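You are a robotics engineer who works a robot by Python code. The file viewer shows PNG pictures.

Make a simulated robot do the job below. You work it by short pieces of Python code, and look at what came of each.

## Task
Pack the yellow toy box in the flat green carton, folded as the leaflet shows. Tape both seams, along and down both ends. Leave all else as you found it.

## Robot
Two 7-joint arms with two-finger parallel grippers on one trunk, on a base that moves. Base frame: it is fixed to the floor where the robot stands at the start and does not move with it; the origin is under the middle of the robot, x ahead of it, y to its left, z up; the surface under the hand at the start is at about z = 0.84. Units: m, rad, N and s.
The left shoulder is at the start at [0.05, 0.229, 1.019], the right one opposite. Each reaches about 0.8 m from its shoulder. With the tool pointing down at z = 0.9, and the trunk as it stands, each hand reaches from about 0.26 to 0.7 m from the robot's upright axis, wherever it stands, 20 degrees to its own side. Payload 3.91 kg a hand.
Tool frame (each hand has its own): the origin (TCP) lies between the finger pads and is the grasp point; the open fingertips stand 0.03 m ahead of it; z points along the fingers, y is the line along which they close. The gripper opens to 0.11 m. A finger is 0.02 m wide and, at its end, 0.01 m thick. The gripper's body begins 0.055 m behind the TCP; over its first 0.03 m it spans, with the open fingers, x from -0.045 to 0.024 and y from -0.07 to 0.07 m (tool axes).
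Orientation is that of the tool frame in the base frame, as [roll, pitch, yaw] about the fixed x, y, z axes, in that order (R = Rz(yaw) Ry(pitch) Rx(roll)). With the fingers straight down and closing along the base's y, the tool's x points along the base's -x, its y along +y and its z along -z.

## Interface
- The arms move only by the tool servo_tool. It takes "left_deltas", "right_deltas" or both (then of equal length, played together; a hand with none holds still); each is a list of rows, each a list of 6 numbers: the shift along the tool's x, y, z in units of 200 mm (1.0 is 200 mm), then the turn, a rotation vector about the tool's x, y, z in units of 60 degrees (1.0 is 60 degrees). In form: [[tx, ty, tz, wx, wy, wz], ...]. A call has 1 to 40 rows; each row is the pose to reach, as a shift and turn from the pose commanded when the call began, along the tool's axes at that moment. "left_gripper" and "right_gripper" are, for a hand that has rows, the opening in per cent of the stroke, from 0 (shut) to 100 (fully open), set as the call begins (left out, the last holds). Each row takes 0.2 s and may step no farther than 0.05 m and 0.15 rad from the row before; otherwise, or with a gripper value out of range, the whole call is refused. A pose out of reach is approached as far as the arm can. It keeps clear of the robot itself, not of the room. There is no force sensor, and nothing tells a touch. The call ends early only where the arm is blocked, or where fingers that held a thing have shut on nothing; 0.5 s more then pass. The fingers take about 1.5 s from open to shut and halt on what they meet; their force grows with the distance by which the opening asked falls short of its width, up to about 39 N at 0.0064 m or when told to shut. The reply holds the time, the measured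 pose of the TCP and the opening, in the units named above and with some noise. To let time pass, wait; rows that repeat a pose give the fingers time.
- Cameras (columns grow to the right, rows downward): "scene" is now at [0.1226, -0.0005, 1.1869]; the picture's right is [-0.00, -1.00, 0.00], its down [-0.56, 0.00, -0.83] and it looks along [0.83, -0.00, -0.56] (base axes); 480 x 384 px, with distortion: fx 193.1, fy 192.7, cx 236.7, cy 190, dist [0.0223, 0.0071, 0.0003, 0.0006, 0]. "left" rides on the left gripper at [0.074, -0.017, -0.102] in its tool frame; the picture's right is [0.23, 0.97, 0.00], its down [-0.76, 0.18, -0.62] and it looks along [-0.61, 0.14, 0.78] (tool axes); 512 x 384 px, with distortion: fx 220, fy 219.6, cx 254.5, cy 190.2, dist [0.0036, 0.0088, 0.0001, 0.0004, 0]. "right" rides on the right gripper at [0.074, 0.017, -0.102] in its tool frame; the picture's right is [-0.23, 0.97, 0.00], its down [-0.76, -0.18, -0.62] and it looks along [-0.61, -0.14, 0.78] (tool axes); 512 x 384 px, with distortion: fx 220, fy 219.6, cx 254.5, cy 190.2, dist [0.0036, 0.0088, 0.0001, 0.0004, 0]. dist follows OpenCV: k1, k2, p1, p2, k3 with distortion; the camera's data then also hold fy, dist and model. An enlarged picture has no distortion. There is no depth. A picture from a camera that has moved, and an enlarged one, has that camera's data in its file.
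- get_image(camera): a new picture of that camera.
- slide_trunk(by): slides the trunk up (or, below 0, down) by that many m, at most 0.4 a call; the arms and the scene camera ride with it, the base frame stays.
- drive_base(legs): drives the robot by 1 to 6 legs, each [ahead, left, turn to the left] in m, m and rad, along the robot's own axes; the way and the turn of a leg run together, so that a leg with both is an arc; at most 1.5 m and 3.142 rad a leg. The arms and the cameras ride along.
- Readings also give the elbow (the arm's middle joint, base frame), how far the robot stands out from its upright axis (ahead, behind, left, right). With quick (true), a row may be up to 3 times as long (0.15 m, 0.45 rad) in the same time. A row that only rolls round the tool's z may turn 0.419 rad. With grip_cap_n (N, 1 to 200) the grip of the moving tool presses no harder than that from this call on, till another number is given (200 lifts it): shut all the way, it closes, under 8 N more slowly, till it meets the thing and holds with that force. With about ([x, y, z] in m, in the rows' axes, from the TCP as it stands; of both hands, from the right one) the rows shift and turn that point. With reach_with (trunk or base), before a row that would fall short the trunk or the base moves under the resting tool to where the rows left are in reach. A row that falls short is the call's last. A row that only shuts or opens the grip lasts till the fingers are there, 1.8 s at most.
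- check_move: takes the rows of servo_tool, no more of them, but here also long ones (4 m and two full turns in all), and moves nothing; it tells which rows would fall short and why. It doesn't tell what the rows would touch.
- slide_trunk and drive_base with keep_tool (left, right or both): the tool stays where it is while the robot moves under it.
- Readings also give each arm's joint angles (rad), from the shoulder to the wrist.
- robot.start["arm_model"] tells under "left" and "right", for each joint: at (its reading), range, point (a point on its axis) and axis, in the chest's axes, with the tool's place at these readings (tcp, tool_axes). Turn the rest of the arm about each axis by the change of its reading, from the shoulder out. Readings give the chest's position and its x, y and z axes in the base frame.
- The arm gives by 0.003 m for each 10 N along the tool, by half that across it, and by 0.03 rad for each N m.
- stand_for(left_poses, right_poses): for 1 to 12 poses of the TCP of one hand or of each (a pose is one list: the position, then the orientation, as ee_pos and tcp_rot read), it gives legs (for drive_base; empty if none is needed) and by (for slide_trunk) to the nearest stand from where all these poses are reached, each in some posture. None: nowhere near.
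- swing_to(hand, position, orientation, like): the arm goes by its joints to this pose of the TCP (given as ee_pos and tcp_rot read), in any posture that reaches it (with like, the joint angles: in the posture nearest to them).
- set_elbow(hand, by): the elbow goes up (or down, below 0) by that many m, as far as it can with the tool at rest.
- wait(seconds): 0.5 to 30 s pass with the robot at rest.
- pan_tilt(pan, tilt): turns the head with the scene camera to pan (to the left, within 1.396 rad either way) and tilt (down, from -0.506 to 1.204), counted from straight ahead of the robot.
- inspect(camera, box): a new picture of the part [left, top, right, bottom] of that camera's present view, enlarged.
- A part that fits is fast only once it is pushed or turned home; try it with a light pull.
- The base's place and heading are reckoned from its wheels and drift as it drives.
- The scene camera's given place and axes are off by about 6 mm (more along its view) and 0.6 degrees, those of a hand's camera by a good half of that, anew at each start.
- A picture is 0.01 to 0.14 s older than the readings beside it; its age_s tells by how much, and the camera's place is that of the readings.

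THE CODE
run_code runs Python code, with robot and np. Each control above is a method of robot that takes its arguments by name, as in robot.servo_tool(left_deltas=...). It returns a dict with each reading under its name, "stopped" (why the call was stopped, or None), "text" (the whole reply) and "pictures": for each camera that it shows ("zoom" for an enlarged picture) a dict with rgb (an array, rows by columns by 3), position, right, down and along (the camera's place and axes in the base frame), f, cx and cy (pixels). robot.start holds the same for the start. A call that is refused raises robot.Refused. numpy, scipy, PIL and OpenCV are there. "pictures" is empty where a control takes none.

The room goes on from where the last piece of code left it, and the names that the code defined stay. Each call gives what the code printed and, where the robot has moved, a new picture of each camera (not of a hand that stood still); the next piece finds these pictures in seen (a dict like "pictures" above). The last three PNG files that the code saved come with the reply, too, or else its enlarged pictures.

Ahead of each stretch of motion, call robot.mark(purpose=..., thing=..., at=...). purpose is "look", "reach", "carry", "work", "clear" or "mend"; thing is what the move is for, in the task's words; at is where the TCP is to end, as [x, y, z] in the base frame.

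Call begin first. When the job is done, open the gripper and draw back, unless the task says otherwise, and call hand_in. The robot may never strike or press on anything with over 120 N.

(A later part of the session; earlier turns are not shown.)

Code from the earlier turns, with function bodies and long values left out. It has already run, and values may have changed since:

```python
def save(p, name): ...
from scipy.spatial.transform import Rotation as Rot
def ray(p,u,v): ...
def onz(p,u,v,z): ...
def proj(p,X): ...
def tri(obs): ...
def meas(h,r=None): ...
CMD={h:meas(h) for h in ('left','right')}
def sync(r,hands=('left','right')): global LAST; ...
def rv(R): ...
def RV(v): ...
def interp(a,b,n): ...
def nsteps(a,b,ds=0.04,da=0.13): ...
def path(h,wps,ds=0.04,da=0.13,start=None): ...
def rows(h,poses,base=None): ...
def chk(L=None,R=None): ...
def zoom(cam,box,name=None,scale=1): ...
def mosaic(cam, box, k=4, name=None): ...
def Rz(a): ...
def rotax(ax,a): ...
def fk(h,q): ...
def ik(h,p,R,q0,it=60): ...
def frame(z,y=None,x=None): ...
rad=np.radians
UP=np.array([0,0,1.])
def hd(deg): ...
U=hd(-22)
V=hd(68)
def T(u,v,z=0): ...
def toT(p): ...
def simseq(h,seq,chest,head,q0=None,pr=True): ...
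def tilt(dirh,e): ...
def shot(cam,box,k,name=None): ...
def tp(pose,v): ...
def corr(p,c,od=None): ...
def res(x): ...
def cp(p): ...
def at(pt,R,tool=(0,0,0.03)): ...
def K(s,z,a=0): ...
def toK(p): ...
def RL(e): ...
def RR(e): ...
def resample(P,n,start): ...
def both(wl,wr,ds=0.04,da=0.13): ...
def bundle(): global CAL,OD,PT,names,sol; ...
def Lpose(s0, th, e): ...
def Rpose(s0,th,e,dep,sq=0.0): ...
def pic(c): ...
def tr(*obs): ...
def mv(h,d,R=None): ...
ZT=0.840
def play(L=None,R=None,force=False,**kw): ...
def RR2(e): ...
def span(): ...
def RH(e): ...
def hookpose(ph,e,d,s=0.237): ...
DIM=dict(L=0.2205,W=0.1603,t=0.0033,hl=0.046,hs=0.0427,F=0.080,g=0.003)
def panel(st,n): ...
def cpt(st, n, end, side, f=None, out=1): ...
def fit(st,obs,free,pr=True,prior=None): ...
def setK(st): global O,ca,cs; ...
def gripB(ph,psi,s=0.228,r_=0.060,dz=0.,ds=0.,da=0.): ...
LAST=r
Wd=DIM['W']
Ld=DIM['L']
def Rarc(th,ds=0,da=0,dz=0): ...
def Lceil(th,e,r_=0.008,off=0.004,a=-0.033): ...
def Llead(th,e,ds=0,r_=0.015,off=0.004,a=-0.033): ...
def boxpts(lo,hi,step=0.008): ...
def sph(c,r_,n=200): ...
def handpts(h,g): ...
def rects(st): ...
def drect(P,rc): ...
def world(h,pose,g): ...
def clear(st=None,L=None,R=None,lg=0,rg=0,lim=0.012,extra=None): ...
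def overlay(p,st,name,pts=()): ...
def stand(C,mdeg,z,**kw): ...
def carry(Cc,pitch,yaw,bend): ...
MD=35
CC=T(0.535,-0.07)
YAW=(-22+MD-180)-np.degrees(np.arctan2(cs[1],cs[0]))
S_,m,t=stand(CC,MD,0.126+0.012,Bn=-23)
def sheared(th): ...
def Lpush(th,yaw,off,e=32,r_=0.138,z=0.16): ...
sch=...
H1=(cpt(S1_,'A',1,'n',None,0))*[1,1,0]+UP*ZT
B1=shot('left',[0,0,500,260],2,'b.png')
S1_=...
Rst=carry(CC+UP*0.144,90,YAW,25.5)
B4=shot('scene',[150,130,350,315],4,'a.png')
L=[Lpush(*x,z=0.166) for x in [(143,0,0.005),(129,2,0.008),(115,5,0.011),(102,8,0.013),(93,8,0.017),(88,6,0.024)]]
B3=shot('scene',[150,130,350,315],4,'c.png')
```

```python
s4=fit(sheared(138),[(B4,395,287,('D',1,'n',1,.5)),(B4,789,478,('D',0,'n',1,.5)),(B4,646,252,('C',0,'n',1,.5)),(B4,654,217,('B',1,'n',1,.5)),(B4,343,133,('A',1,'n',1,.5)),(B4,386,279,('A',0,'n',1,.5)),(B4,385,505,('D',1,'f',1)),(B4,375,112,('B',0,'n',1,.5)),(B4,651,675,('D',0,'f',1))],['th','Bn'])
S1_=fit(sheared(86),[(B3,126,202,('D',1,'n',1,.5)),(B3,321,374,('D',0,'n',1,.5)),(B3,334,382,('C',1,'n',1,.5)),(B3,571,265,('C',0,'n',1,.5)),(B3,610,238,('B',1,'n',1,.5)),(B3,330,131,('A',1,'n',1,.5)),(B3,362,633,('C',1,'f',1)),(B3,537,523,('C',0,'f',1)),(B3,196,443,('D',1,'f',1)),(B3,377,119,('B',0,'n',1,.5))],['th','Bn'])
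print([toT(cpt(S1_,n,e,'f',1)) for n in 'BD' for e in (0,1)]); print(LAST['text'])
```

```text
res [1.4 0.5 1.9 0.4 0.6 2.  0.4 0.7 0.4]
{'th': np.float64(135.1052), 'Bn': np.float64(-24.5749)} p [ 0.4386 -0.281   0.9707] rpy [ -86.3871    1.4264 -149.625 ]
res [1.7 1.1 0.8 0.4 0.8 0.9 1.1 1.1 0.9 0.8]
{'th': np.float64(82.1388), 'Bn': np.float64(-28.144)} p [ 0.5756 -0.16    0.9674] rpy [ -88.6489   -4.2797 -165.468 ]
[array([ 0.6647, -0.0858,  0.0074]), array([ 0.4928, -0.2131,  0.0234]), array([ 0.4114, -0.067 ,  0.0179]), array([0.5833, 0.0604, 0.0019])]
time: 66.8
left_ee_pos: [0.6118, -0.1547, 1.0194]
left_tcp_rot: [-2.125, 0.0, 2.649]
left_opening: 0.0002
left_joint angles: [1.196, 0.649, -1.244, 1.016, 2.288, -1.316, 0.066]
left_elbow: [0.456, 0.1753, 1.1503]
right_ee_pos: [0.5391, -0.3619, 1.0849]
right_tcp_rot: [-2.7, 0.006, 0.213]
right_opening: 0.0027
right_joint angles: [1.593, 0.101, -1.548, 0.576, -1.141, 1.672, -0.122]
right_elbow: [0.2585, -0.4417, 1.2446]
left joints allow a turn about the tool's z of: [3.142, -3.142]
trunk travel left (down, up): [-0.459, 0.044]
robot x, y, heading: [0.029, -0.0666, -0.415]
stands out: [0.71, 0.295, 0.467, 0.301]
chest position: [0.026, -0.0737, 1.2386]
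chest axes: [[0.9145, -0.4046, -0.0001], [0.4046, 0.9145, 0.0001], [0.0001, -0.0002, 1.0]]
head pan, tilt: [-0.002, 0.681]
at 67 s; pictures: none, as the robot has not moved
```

```python
def centre(st): return (cpt(st,'A',0,'n',None,0)+cpt(st,'C',0,'f',None,0))/2
def upright(C,md,z,th,**kw):
    s,m,t=stand(C,md,z,**kw); s['th']=th; s['p']=s['p']+(np.array([C[0],C[1],ZT+z])-centre(s)); return s
SU=upright(CC,MD,0.126,82.,Bn=-28)
dR=SU['R']@S1_['R'].T; mr=meas('right')
Rdn=(SU['p']+dR@(mr[0]-S1_['p'])+(CMD['right'][0]-mr[0]),dR@CMD['right'][1])
def flapgeo(st,n,side,u=0.5):
    o,d,l,nr=panel(st,n); return cpt(dict(st,**{n+side:0}),n,u,side,0,.5), st['R']@nr, st['R']@np.array([0,-1. if side=='n' else 1.,0])
def touch(st,n,side,ph,Rm,r_=0.056,off=0.0,u=0.5,g=0.0):
    c,nr,ax=flapgeo(st,n,side,u); fd=ax*np.cos(rad(ph))-nr*np.sin(rad(ph)); fn=nr*np.cos(rad(ph))+ax*np.sin(rad(ph))
    sup=0.01*abs(Rm[:,0]@fn)+(g/2+0.007)*abs(Rm[:,1]@fn)
    return at(c+fd*r_+fn*(0.0017+sup+off),Rm)
RA=lambda e: frame(tilt(-m,e),x=-m+UP*0.01)
RC=lambda e: frame(tilt(m,e),x=m+UP*0.01)
for ph in (0,45,90,120):
    s=dict(SU,An=ph,Cn=ph); print(ph,clear(s,touch(s,'A','n',ph,RA(80-ph/24)),touch(s,'C','n',ph,RC(62)),lim=0.015))
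Lw=at(CC+m*0.165-t*0.035+UP*0.2,frame(tilt(Rz(rad(-25))@-V,52),x=-U))
L,R=both([Lw+(0.012,)],[Rdn],da=0.148)
robot.mark(purpose='carry',thing='green carton',at=list(map(float,Rdn[0])))
r=play(L,R)
up=(Rdn[0]-Rdn[1][:,2]*0.068,Rdn[1])
La=touch(SU,'A','n',0,RA(80),off=0.012); Rc_=touch(SU,'C','n',0,RC(62),off=0.014)
Lp=path('left',[La],da=0.1)
Rp=[Rdn,Rdn]+path('right',[up,(Rc_[0]+UP*0.05+m*0.01,RC(66)),Rc_],ds=0.035)
for p_ in Rp[2:]: 
    c=clear(SU,None,p_,rg=0.02,lim=0.006)
    if c: print(c)
robot.mark(purpose='reach',thing='short flaps of the green carton',at=list(map(float,Rc_[0])))
r=play(Lp[:6],Rp[:6],rg=18); r=play(Lp[6:] or None,Rp[6:])
B1=shot('left',[0,0,500,260],2,'a.png')
B2=shot('right',[0,0,500,260],2,'b.png')
B3=shot('scene',[150,130,350,315],4); overlay(B3,SU,'c.png')
```

```text
0 [('ltip', 'An', 0), ('lshank', 'An', 3), ('rtip', 'Cn', 0), ('rshank', 'Cn', 9)]
45 [('ltip', 'An', 0), ('rtip', 'Cn', 0)]
90 [('ltip', 'An', 0), ('lbody', 'Dn', 6), ('rtip', 'Cn', 0), ('lcam', 'rcam', 9)]
120 [('ltip', 'An', 0), ('lbody', 'Dn', 7), ('rtip', 'Cn', 0), ('rshank', 'Cn', 11), ('lcam', 'rcam', 16)]
left t 69.0 pos [ 0.6385 -0.18    1.0627] err mm [ 2.3  1.5 -0.9] rot err [-0.003  0.006  0.   ] open 0.0002
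right t 69.0 pos [ 0.5204 -0.365   1.0734] err mm [ 1.3 -0.5  1.8] rot err [-0.004  0.011 -0.008] open 0.0027
[('rtip', 'Bn', 3)]
left t 70.7 pos [ 0.6188 -0.2191  1.0827] err mm [ 1.  -0.6 -1.3] rot err [ 0.    -0.003  0.003] open 0.0002
right t 70.7 pos [ 0.4693 -0.3666  1.1353] err mm [ 2.7 -0.2  0.6] rot err [-0.006  0.008 -0.013] open 0.0198
left t 72.7 pos [ 0.6105 -0.2373  1.0936] err mm [ 1.9 -0.3 -0.6] rot err [-0.002  0.003 -0.004] open 0.0002
right t 72.7 pos [ 0.3243 -0.2936  1.0926] err mm [2.9 2.1 1.4] rot err [-0.006  0.014 -0.015] open 0.0198
at 73 s; pictures: scene, right, left, a.png, b.png, c.png
```

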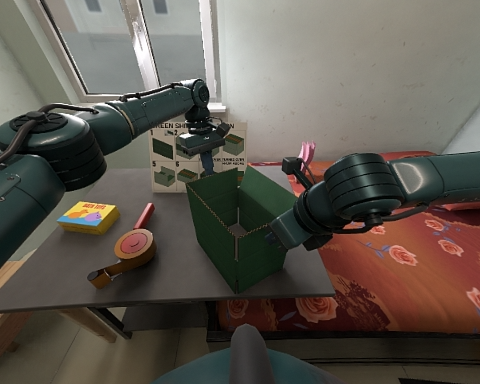

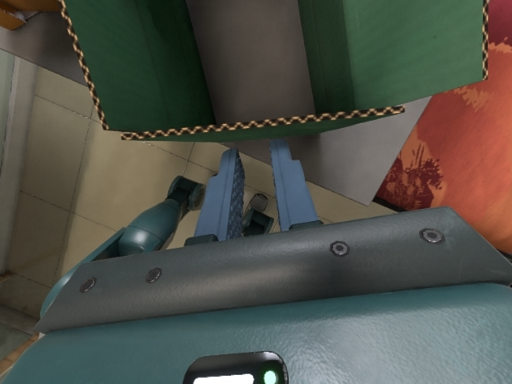

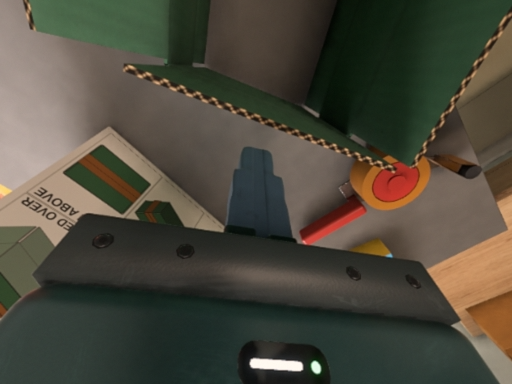

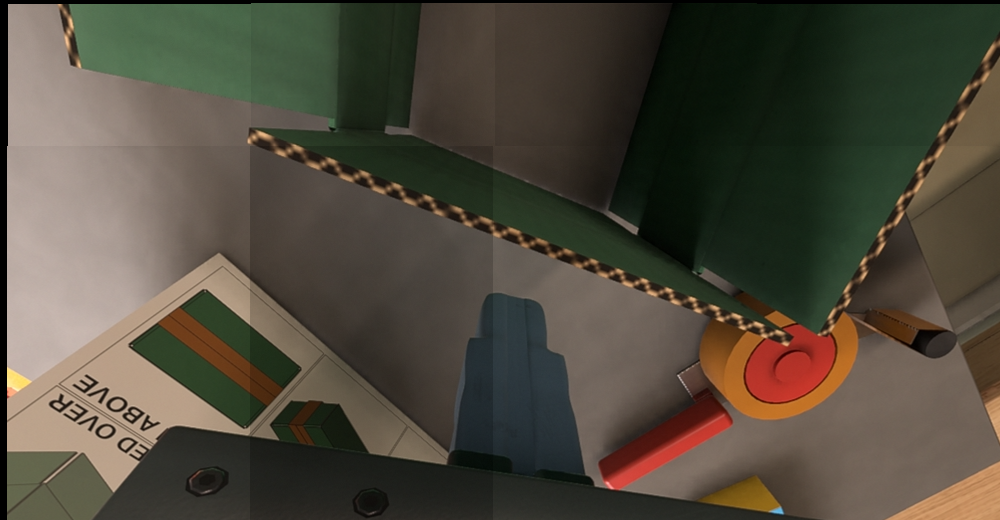

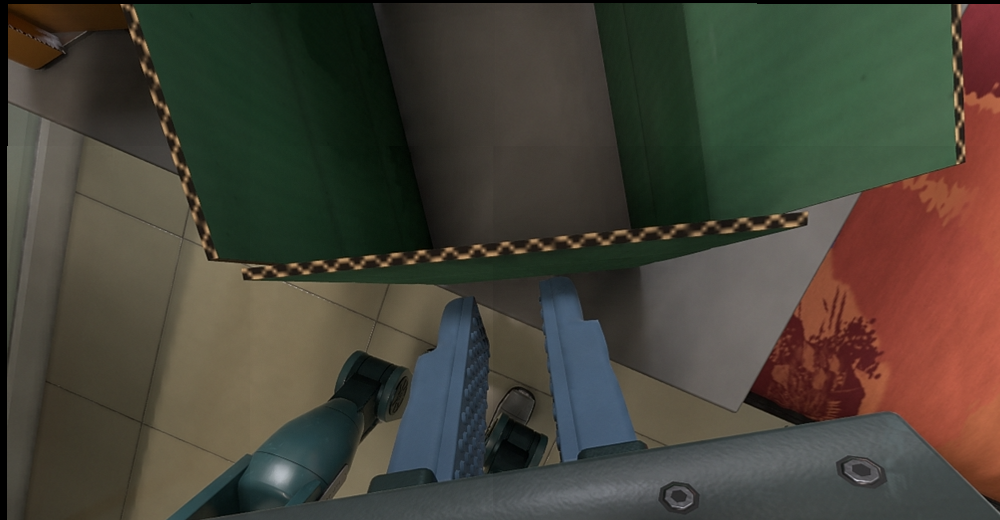

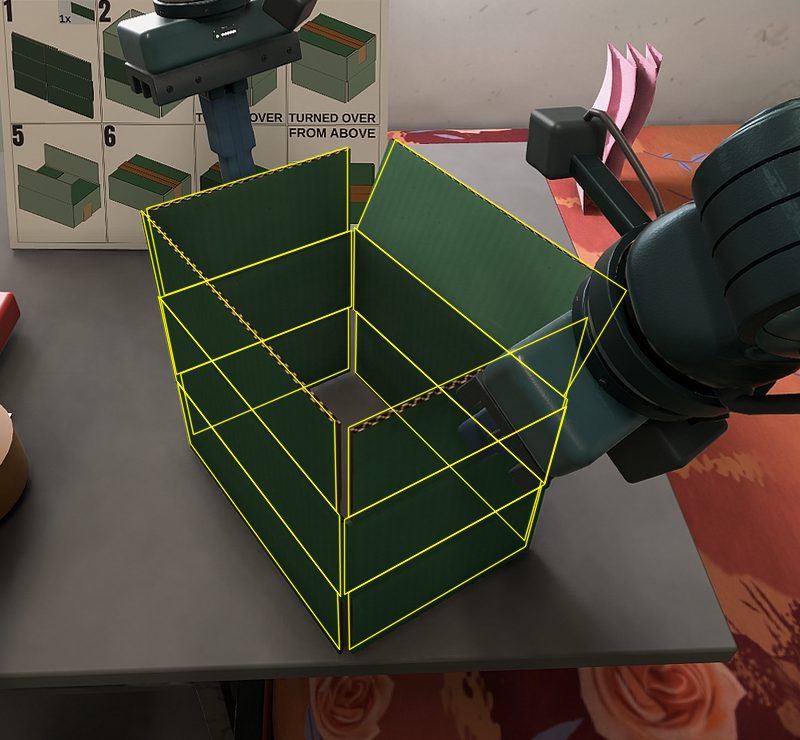

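```python
ontable=lambda s:[(centre(s)[2]-ZT-ZC)/0.001,s['R'][2,0]/0.004,s['R'][2,2]/0.004]
ZC=0.126
SU=fit(SU,[(B1,249,135,('A',1,'n',1,.5)),(B1,789,341,('A',0,'n',1,.5)),(B1,824,333,('D',1,'n',1,.5)),(B1,78,68,('B',0,'n',1,.5)),(B2,243,273,('C',1,'n',1,.5)),(B2,807,218,('C',0,'n',1,.5)),(B2,212,260,('D',0,'n',1,.5)),(B2,961,163,('B',1,'n',1,.5)),(B3,143,211,('D',1,'n',1,.5)),(B3,338,422,('D',0,'n',1,.5)),(B3,352,430,('C',1,'n',1,.5))],['th','Bn','L','W'],prior=ontable)
print(toT(centre(SU)))
def withth(st,th):
    s=dict(st); c=centre(st); s['th']=th; s['p']=s['p']+c-centre(s); return s
def shortpose(ph,off=0.0,side='n'):
    s=withth(SU,SU['th']+(89-SU['th'])*min(1,ph/70))
    return touch(s,'A',side,ph,RA(80-ph/12),off=off),touch(s,'C',side,ph,RC(62),off=off,g=0.02),dict(s,**{'A'+side:ph,'C'+side:ph})
for ph in (70,90,105,120): l,r_,s=shortpose(ph); print(ph,clear(s,l,r_,rg=0.02))
P=[shortpose(ph) for ph in (0,6,15,26,38,50,62,74)]
robot.mark(purpose='work',thing='short flaps of the green carton',at=list(map(float,shortpose(115)[1][0])))
r=play([p[0] for p in P],[p[1] for p in P])
B3=shot('scene',[150,130,350,315],4); overlay(B3,P[-1][2],'c.png')
```

```text
res [1.  2.6 3.2 1.8 2.4 1.  1.5 1.3 3.2 0.8 0.7]
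{'th': np.float64(82.0581), 'Bn': np.float64(-23.6225), 'L': np.float64(0.2188), 'W': np.float64(0.16)} p [ 0.563  -0.1613  0.9647] rpy [ -90.0062   -0.7887 -166.6874]
[ 0.5299 -0.0729  0.1264]
70 [('ltip', 'An', 0), ('rtip', 'Cn', 0), ('lcam', 'rcam', 18)]
90 [('ltip', 'An', 0), ('rtip', 'Cn', 0), ('lcam', 'rcam', 15)]
105 [('ltip', 'An', 0), ('rtip', 'Cn', 0), ('lcam', 'rcam', 17)]
120 [('ltip', 'An', 0), ('rtip', 'Cn', 0), ('rshank', 'Cn', 11)]
left t 74.8 pos [ 0.5343 -0.2458  1.0675] err mm [ 5.1  4.  13.2] rot err [-0.007 -0.015  0.005] open 0.0002
right t 74.8 pos [ 0.392  -0.2846  1.0708] err mm [-2.3 -1.2 15.2] rot err [-0.023 -0.015 -0.025] open 0.0207
at 76 s; pictures: scene, right, left, c.png
```

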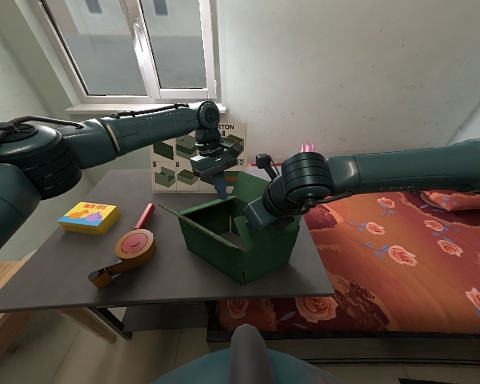

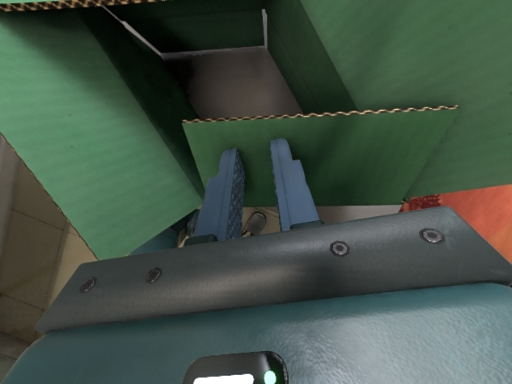

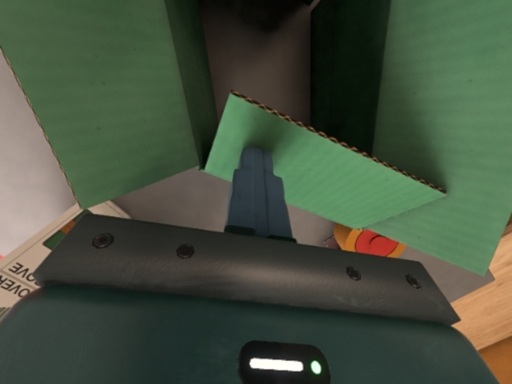

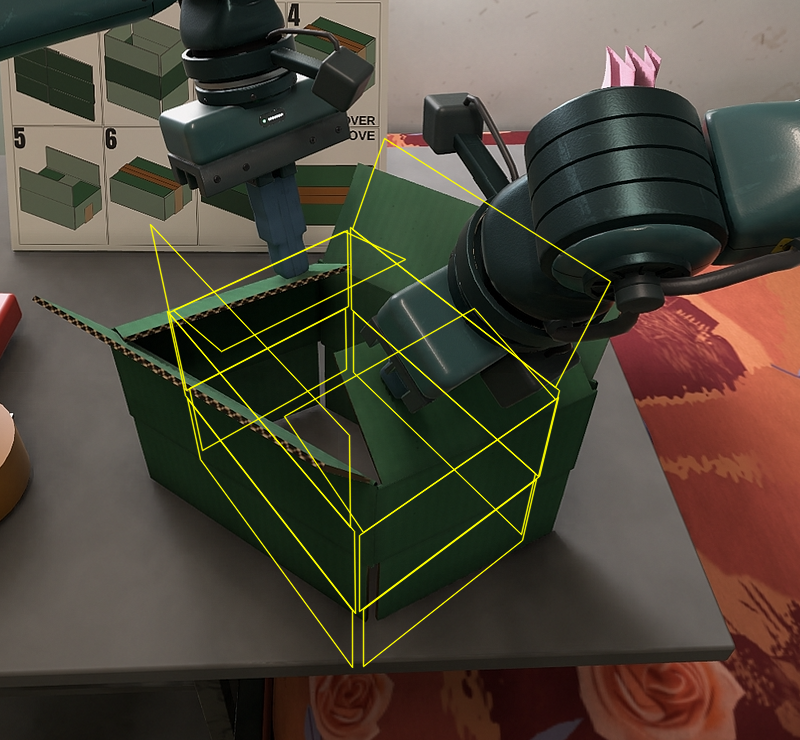

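```python
sl=pic('left'); sr=pic('right')
s=dict(SU,An=55,Cn=55,Dn=-30,th=65.); s['R']=Rz(rad(20))@s['R']; s['p']=s['p']+centre(SU)-centre(s)
SJ=fit(s,[(sl,231,93,('A',1,'n',1)),(sl,445,194,('A',0,'n',1)),(sl,205,170,('A',1,'n',0)),(sl,484,274,('D',1,'n',1,0)),(sl,81,209,('B',0,'n',1,0)),(sr,182,123,('C',1,'n',1)),(sr,457,107,('C',0,'n',1)),(sr,402,202,('C',0,'n',0)),(sr,266,47,('A',1,'f',1,0)),(B3,34,298,('D',1,'n',1,.5)),(B3,322,465,('D',0,'n',1,.5)),(B3,151,478,('D',1,'f',1)),(B3,378,619,('C',1,'f',1)),(B3,554,530,('C',0,'f',1)),(B3,360,163,('B',0,'n',1,.5)),(B3,596,381,('C',0,'n'))],['th','Bn','An','Cn','Dn'])
print(toT(centre(SJ))); overlay(B3,SJ,'a.png')
print(clear(SJ,meas('left'),meas('right'),rg=0.02)); print(LAST['text'])
```

```text
res [0.3 7.2 4.2 1.3 0.7 0.6 1.  9.3 4.4 3.4 3.5 1.5 1.8 0.2 1.8 6.5]
{'th': np.float64(60.2609), 'Bn': np.float64(-43.3817), 'An': np.float64(53.2006), 'Cn': np.float64(56.4871), 'Dn': np.float64(-32.9077)} p [ 0.5487 -0.1197  0.9652] rpy [ -89.1958   -0.1792 -147.7626]
[ 0.5229 -0.067   0.1267]
[('ltip', 'An', -1), ('rtip', 'Cn', 2)]
time: 74.8
left_ee_pos: [0.5343, -0.2458, 1.0675]
left_tcp_rot: [-3.131, -0.269, -2.913]
left_opening: 0.0002
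left_joint angles: [1.639, 0.232, -1.677, 1.035, 1.948, -1.557, 1.436]
left_elbow: [0.4644, 0.0388, 1.2593]
right_ee_pos: [0.392, -0.2846, 1.0708]
right_tcp_rot: [3.113, -0.498, 0.215]
right_opening: 0.0207
right_joint angles: [1.698, 0.613, -1.717, 2.145, -1.951, 1.183, 1.009]
right_elbow: [0.1546, -0.5586, 1.2695]
left joints allow a turn about the tool's z of: [4.363, -1.571]
right joints allow a turn about the tool's z of: [2.094, -4.363]
trunk travel left (down, up): [-0.459, 0.044]
robot x, y, heading: [0.029, -0.0666, -0.415]
stands out: [0.63, 0.295, 0.347, 0.452]
chest position: [0.0213, -0.0708, 1.2406]
chest axes: [[0.9145, -0.4047, 0.0042], [0.4047, 0.9145, 0.0003], [-0.004, 0.0015, 1.0]]
head pan, tilt: [-0.002, 0.681]
at 76 s; pictures: a.png
```

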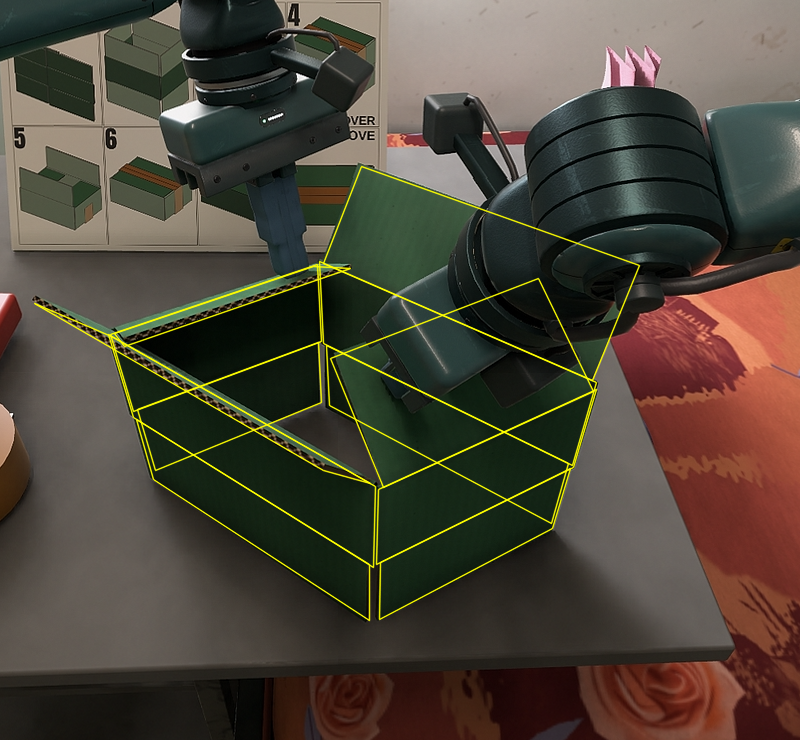

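```python
L=[mv('left',UP*0.014+m*0.006),mv('left',UP*0.026+m*0.016),mv('left',UP*0.042+m*0.03)]
R=[mv('right',UP*0.015-m*0.004),mv('right',UP*0.027-m*0.014),mv('right',UP*0.043-m*0.03)]
robot.mark(purpose='mend',thing='short flaps of the green carton',at=list(map(float,R[-1][0])))
r=play(L,R)
B1=shot('left',[0,0,510,290],2,'a.png')
B2=shot('right',[0,0,510,290],2,'b.png')
B3=shot('scene',[150,130,350,315],4,'c.png')
```

```text
left t 77.0 pos [ 0.5596 -0.2444  1.0963] err mm [ 1.1 -1.3 -0. ] rot err [ 0.001  0.005 -0.002] open 0.0002
right t 77.0 pos [ 0.3688 -0.2887  1.1003] err mm [3.7 1.5 1.7] rot err [-0.006  0.009 -0.011] open 0.0196
at 77 s; pictures: scene, right, left, a.png, b.png, c.png
```

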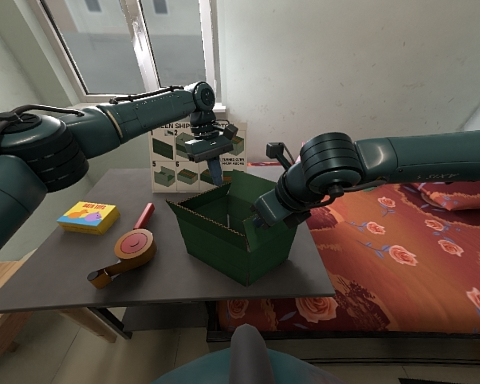

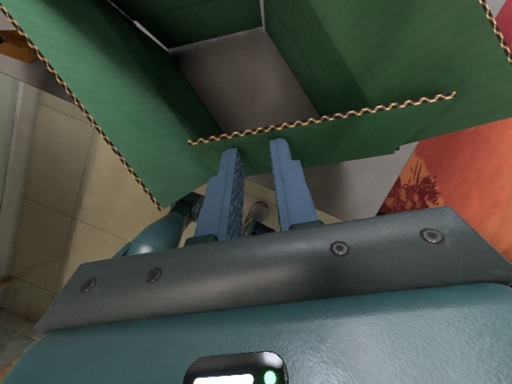

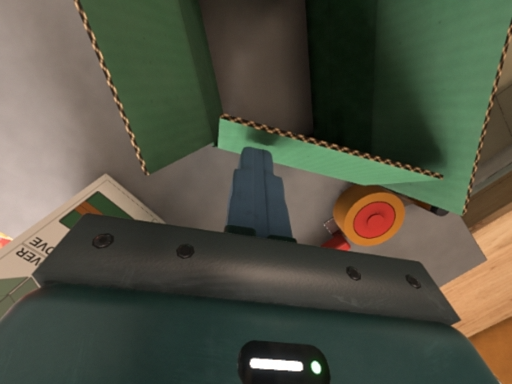

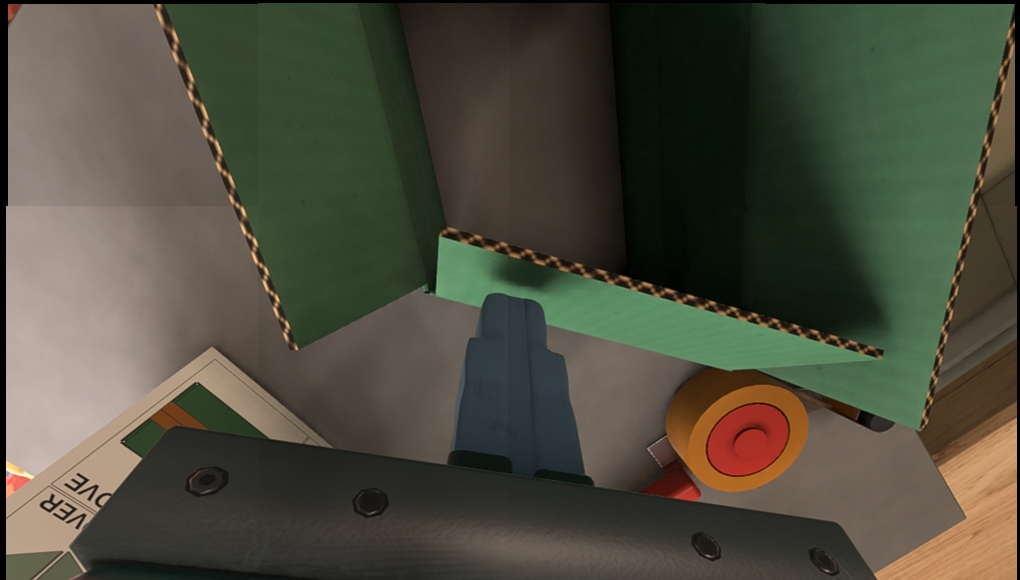

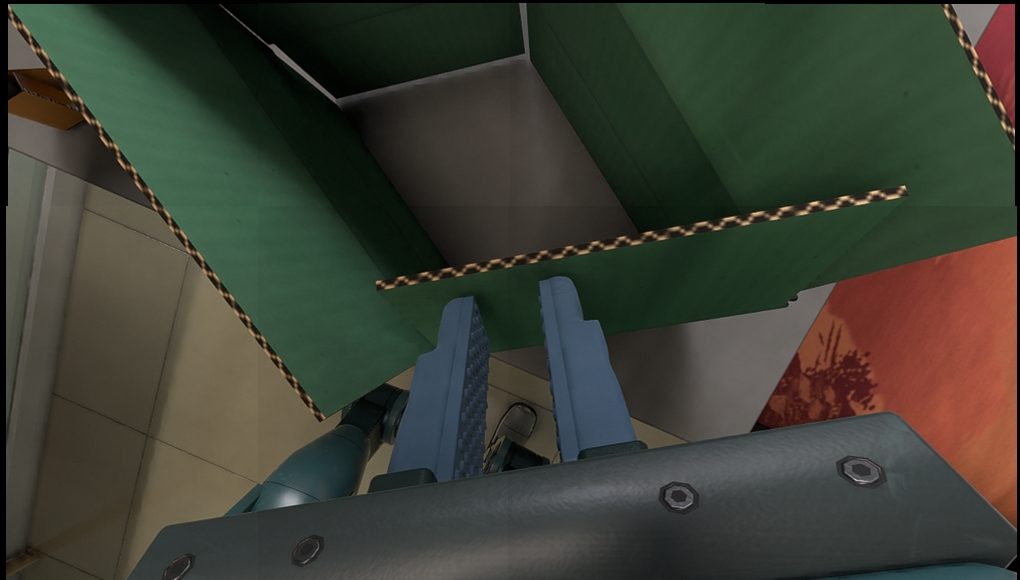

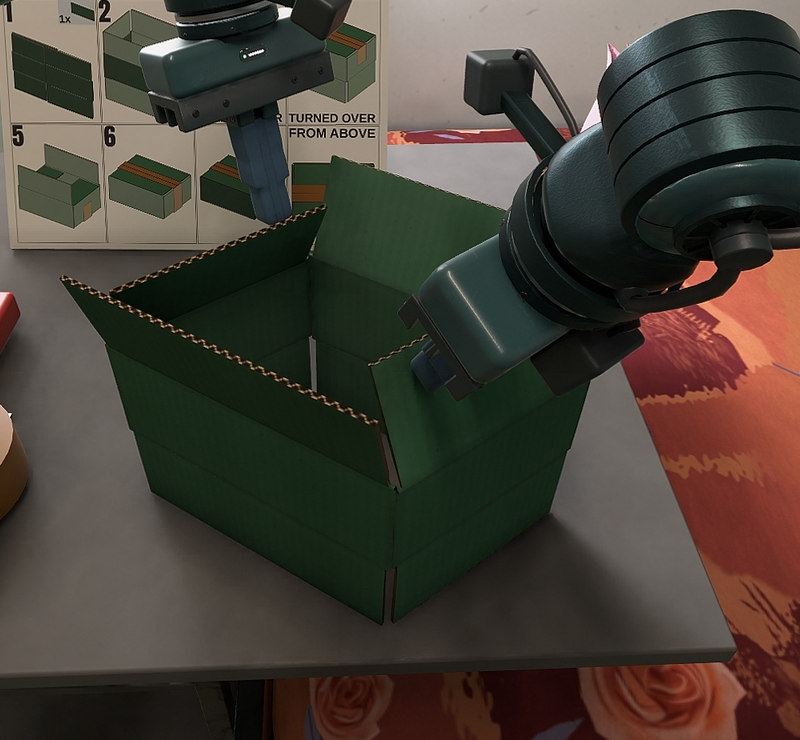

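```python
SU=fit(dict(SJ,An=30,Cn=30,Dn=-15,Bn=-25,th=72.),[(B1,441,232,('A',1,'n',1,.5)),(B1,883,354,('A',0,'n',1,.5)),(B1,924,429,('D',1,'n',1,.5)),(B1,295,350,('B',0,'n',1,.5)),(B1,436,294,('A',1,'n',0)),(B2,377,286,('C',1,'n',1,.5)),(B2,907,190,('C',0,'n',1,.5)),(B2,323,420,('D',0,'n',1,.5)),(B2,526,54,('A',1,'f',1,0)),(B3,61,277,('D',1,'n',1,.5)),(B3,378,421,('D',0,'n',1,.5)),(B3,370,365,('C',1,'n',1,.5)),(B3,326,205,('A',1,'n',1,.5)),(B3,331,156,('B',0,'n',1,.5)),(B3,152,491,('D',1,'f',1)),(B3,383,625,('D',0,'f',1)),(B3,549,514,('C',0,'f',1))],['th','Bn','An','Cn','Dn','L','W'],prior=ontable)
print(toT(centre(SU))); overlay(B3,SU,'a.png')
print(clear(SU,meas('left'),meas('right'),rg=0.02))
```

```text
res [1.  2.7 0.1 0.3 2.  0.6 0.7 0.8 0.2 2.  1.2 1.1 0.4 0.8 2.2 1.2 1.3]
{'th': np.float64(64.6394), 'Bn': np.float64(-22.451), 'An': np.float64(24.8493), 'Cn': np.float64(24.909), 'Dn': np.float64(-14.516), 'L': np.float64(0.2184), 'W': np.float64(0.1577)} p [ 0.5357 -0.1199  0.9666] rpy [ -89.9409   -0.4548 -144.5145]
[ 0.5249 -0.0694  0.1278]
[('ltip', 'An', 6), ('rtip', 'Cn', 1)]
at 77 s; pictures: a.png
```

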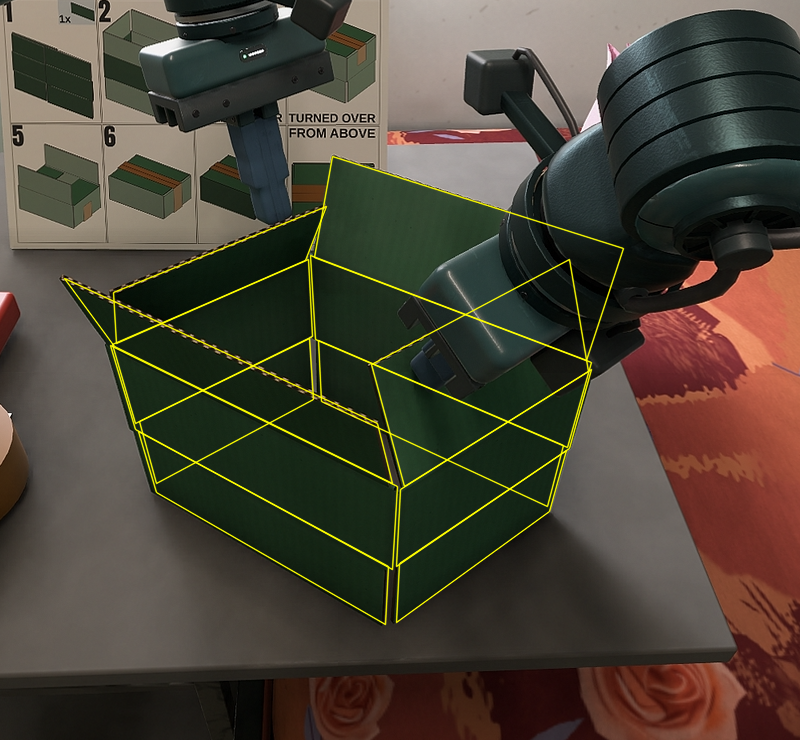

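```python
DIM['L']=0.219; DIM['W']=0.159; Ld,Wd=0.219,0.159
def pinch(st,n,side,ph,u=0.5,r_=0.065,xs=1):
    c,nr,ax=flapgeo(st,n,side,u); fd=ax*np.cos(rad(ph))-nr*np.sin(rad(ph))
    return (c+fd*r_,frame(-fd,x=-xs*st['R'][:,0]))
def level(st,zc):
    y=np.degrees(np.arctan2(-st['R'][1,0],-st['R'][0,0]))+22
    s=upright(centre(st),y,zc,st['th']); s.update({k:st[k] for k in st if len(k)==2 and k[0] in 'ABCD'}); return s
SU=level(SU,0.127)
def Apose(st,ph,e=80,side='n',g=0.08,**kw):
    nr=flapgeo(st,'A',side)[1]; return touch(st,'A',side,ph,frame(tilt(-nr,e),x=-nr+UP*0.01),g=g,**kw)
def Cpose(st,ph,e=62,side='n',g=0.08,**kw):
    nr=flapgeo(st,'C',side)[1]; return touch(st,'C',side,ph,frame(tilt(-nr,e),x=-nr+UP*0.01),g=g,**kw)
UB=0.68
gB=pinch(SU,'B','n',-22.5,UB); gB0=pinch(SU,'B','n',-22.5,UB,r_=0.125)
La=Apose(SU,25,off=0.004,r_=0.062)
Lp=path('left',[(La[0]+m*0.004,La[1]),La],ds=0.012)
Rp=path('right',[mv('right',UP*0.03-m*0.002),gB0,gB+(0.025,)])
for i,p_ in enumerate(Rp):
    c=clear(SU,Lp[min(i,len(Lp)-1)],p_,rg=0.028,lg=min(0.08,0.015*i),lim=0.008)
    if c: print(i,c)
robot.mark(purpose='mend',thing='long flap of the green carton',at=list(map(float,gB[0])))
r=play(Lp,Rp,lg=73,rg=25)
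B2=shot('right',[0,0,510,290],2,'b.png')
B3=shot('scene',[150,130,350,315],4); overlay(B3,SU,'c.png')
```

```text
0 [('ltip', 'An', 6)]
1 [('ltip', 'An', 6)]
2 [('ltip', 'An', 7)]
3 [('ltip', 'An', 7)]
4 [('ltip', 'An', 4)]
5 [('ltip', 'An', 4)]
6 [('ltip', 'An', 4), ('rtip', 'Bn', 5)]
7 [('ltip', 'An', 4)]
8 [('ltip', 'An', 4)]
9 [('ltip', 'An', 4)]
10 [('ltip', 'An', 4)]
left t 79.8 pos [ 0.5456 -0.1999  1.1008] err mm [ 2.2 -1.4 -0.5] rot err [-0.005  0.007 -0.002] open 0.0809
right t 79.8 pos [ 0.461  -0.3861  1.0756] err mm [ 2.  -2.8  2.5] rot err [-0.003  0.011 -0.009] open 0.0275
at 80 s; pictures: scene, right, left, b.png, c.png
```

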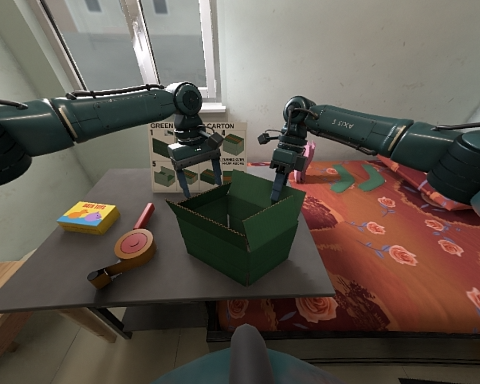

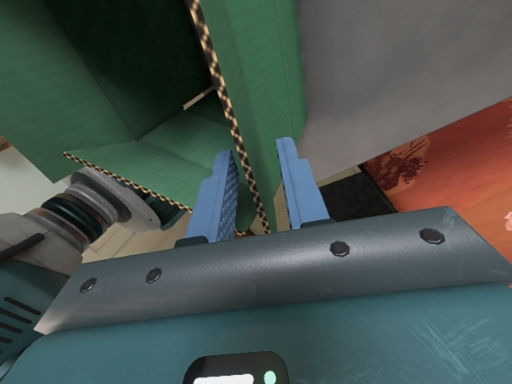

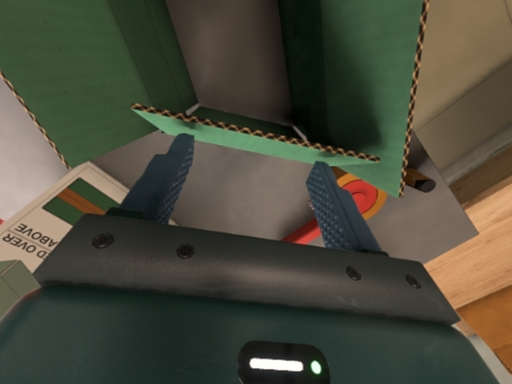

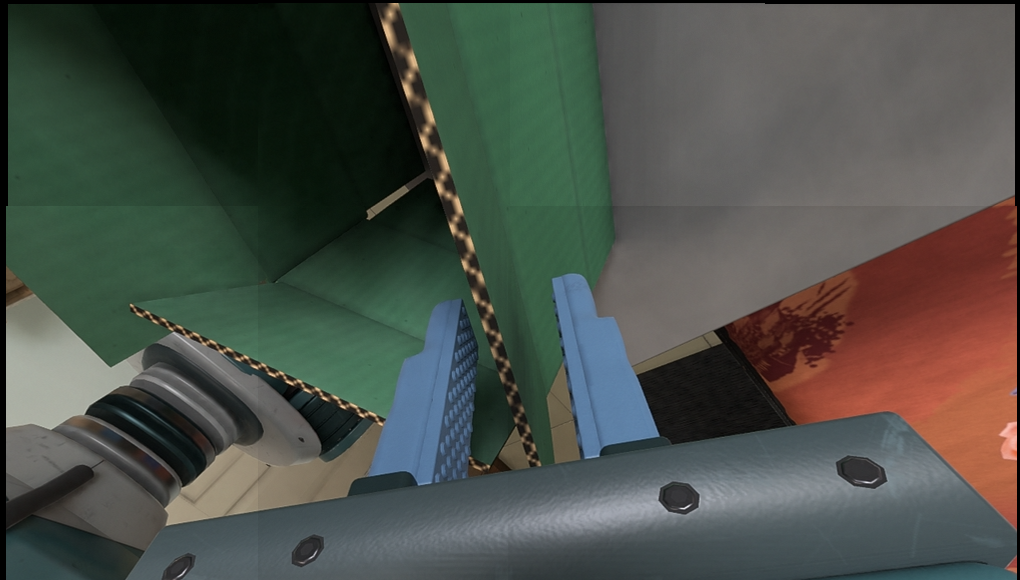

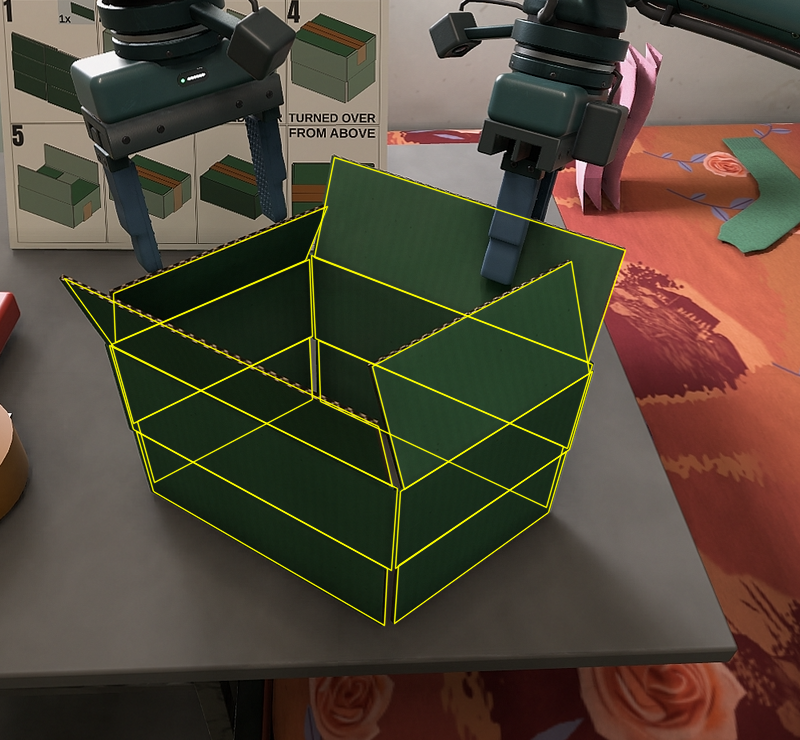

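```python
r=play(R=[gB],rg=0)
md0=np.degrees(np.arctan2(-SU['R'][1,0],-SU['R'][0,0]))+22; c0=centre(SU); MD=36; CC=T(0.535,-0.07)
def blend(f,**kw):
    s=upright(c0+(CC-c0)*f,md0+(MD-md0)*f,0.127,SU['th']+(90.5-SU['th'])*f,An=25,Cn=25,Bn=-22.5,Dn=-14.5); s.update(kw); return s
Ss=[blend(f,An=a) for f,a in [(0.15,26),(0.35,28),(0.55,30),(0.75,32),(0.92,34),(1,38),(1,48),(1,60)]]
L=[Apose(s,s['An'],r_=0.062-0.016*(s['An']-25)/65) for s in Ss]; R=[pinch(s,'B','n',-22.5,UB) for s in Ss]
print(clear(Ss[-1],L[-1],R[-1],lg=0.08))
robot.mark(purpose='work',thing='short flap of the green carton',at=list(map(float,Apose(Ss[-1],92,r_=0.046)[0])))
r=play(L,R)
B1=shot('left',[0,0,510,290],2,'a.png')
B3=shot('scene',[150,130,350,315],4); overlay(B3,Ss[-1],'c.png')
```

```text
right t 80.5 pos [ 0.4609 -0.386   1.0758] err mm [ 1.9 -2.7  2.7] rot err [-0.002  0.01  -0.008] open 0.0029
[('ltip', 'An', 0), ('rtip', 'Bn', -2), ('rshank', 'Bn', -2)]
left t 82.6 pos [ 0.5431 -0.2476  1.0717] err mm [2.4 0.4 1.3] rot err [-0.006  0.009 -0.006] open 0.0809
right t 82.6 pos [ 0.4607 -0.3784  1.0758] err mm [ 1.7 -0.8  2.7] rot err [-0.     0.009 -0.001] open 0.0026
at 83 s; pictures: scene, right, left, a.png, c.png
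```

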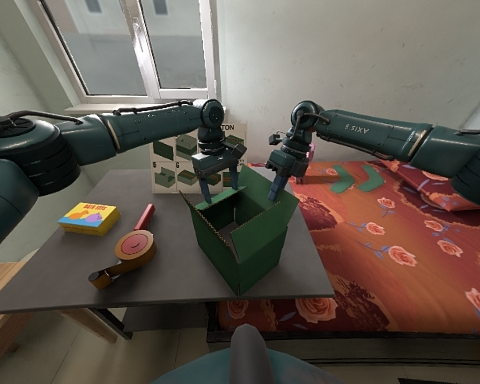

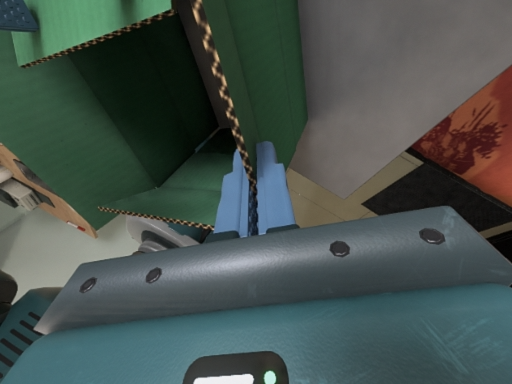

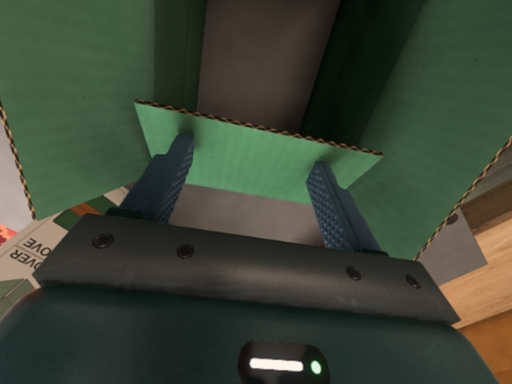

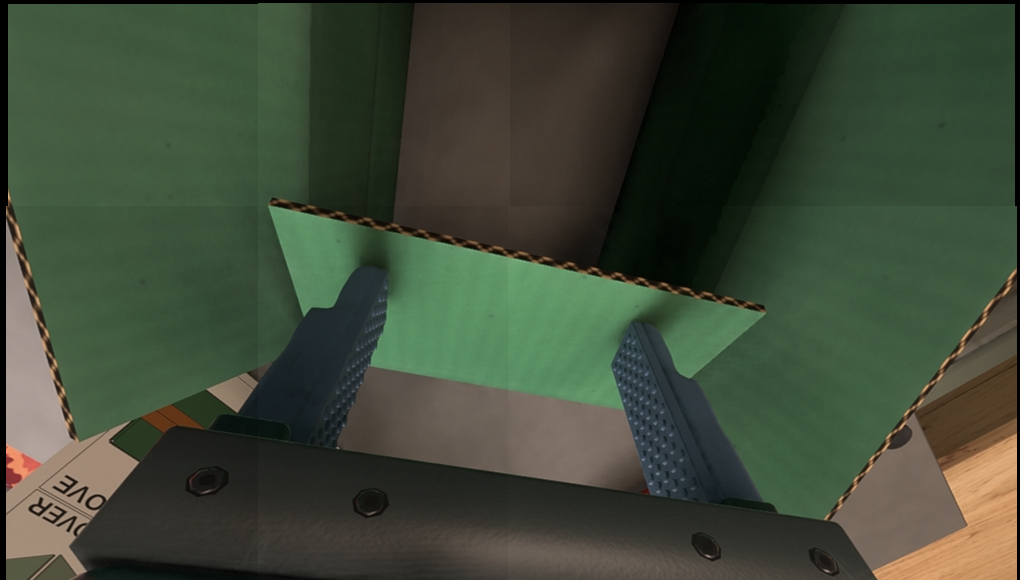

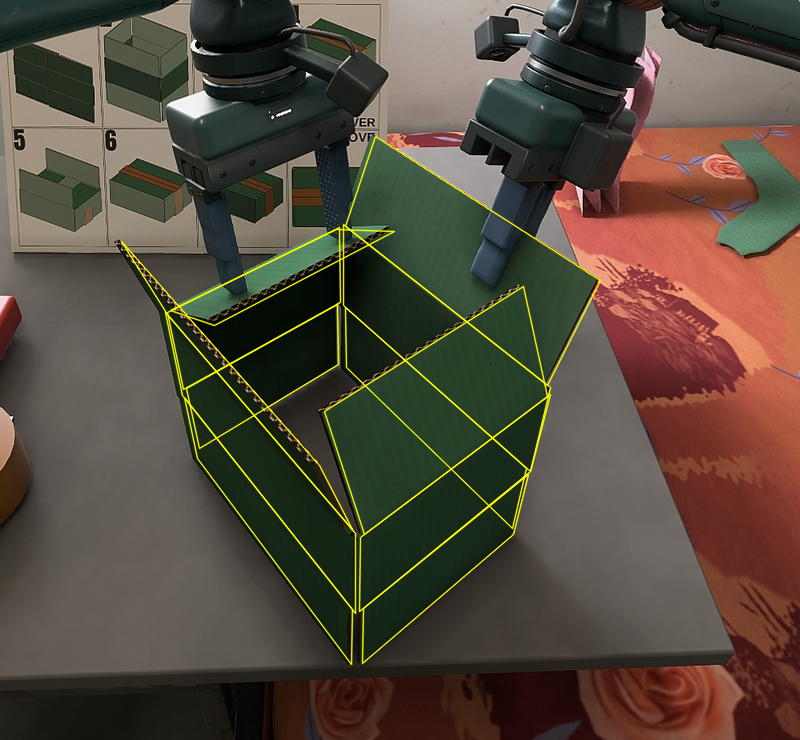

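```python
SU=blend(1); SU=withth(SU,90.); m=hd(-22+MD); t=np.cross(m,UP)
L=[Apose(SU,a,e=78,r_=r_) for a,r_ in [(72,0.05),(84,0.047),(96,0.046)]]
r=play(L)
ez=meas('left')[0][2]-CMD['left'][0][2]
if ez<0.005:
    SU['An']=94
    Rc_=Cpose(SU,25,off=0.006,r_=0.064)
    Rp=[CMD['right']]+path('right',[pinch(SU,'B','n',-22.5,UB,r_=0.125)])
    Rp2=path('right',[(Rc_[0]+UP*0.036-m*0.002,Rc_[1]),Rc_],start=Rp[-1])
    for i,p_ in enumerate(Rp2):
        c=clear(SU,CMD['left'],p_,rg=min(0.08,0.02+0.015*i),lg=0.08,lim=0.008)
        if c: print(i,c)
    robot.mark(purpose='reach',thing='short flap of the green carton',at=list(map(float,Rc_[0])))
    r=play(R=Rp,rg=20); r=play(R=Rp2,rg=73)
B2=shot('right',[0,0,510,290],2,'a.png')
B3=shot('scene',[150,130,350,315],4); overlay(B3,SU,'c.png')
```

```text
left t 83.6 pos [ 0.5397 -0.2487  1.0419] err mm [ 0.6 -0.7  2.9] rot err [-0.003  0.002  0.001] open 0.0809
0 [('ltip', 'An', -1), ('rtip', 'Bn', 6)]
1 [('ltip', 'An', -1)]
2 [('ltip', 'An', -1)]
3 [('ltip', 'An', -1)]
4 [('ltip', 'An', -1)]
5 [('ltip', 'An', -1), ('rtip', 'Cn', 6)]
right t 84.9 pos [ 0.466  -0.3989  1.1314] err mm [2.1 1.1 2.9] rot err [-0.008  0.01  -0.013] open 0.0215
right t 87.2 pos [ 0.3651 -0.292   1.1025] err mm [2.9 0.2 2.5] rot err [-0.009  0.005 -0.009] open 0.0804
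at 87 s; pictures: scene, right, left, a.png, c.png
```

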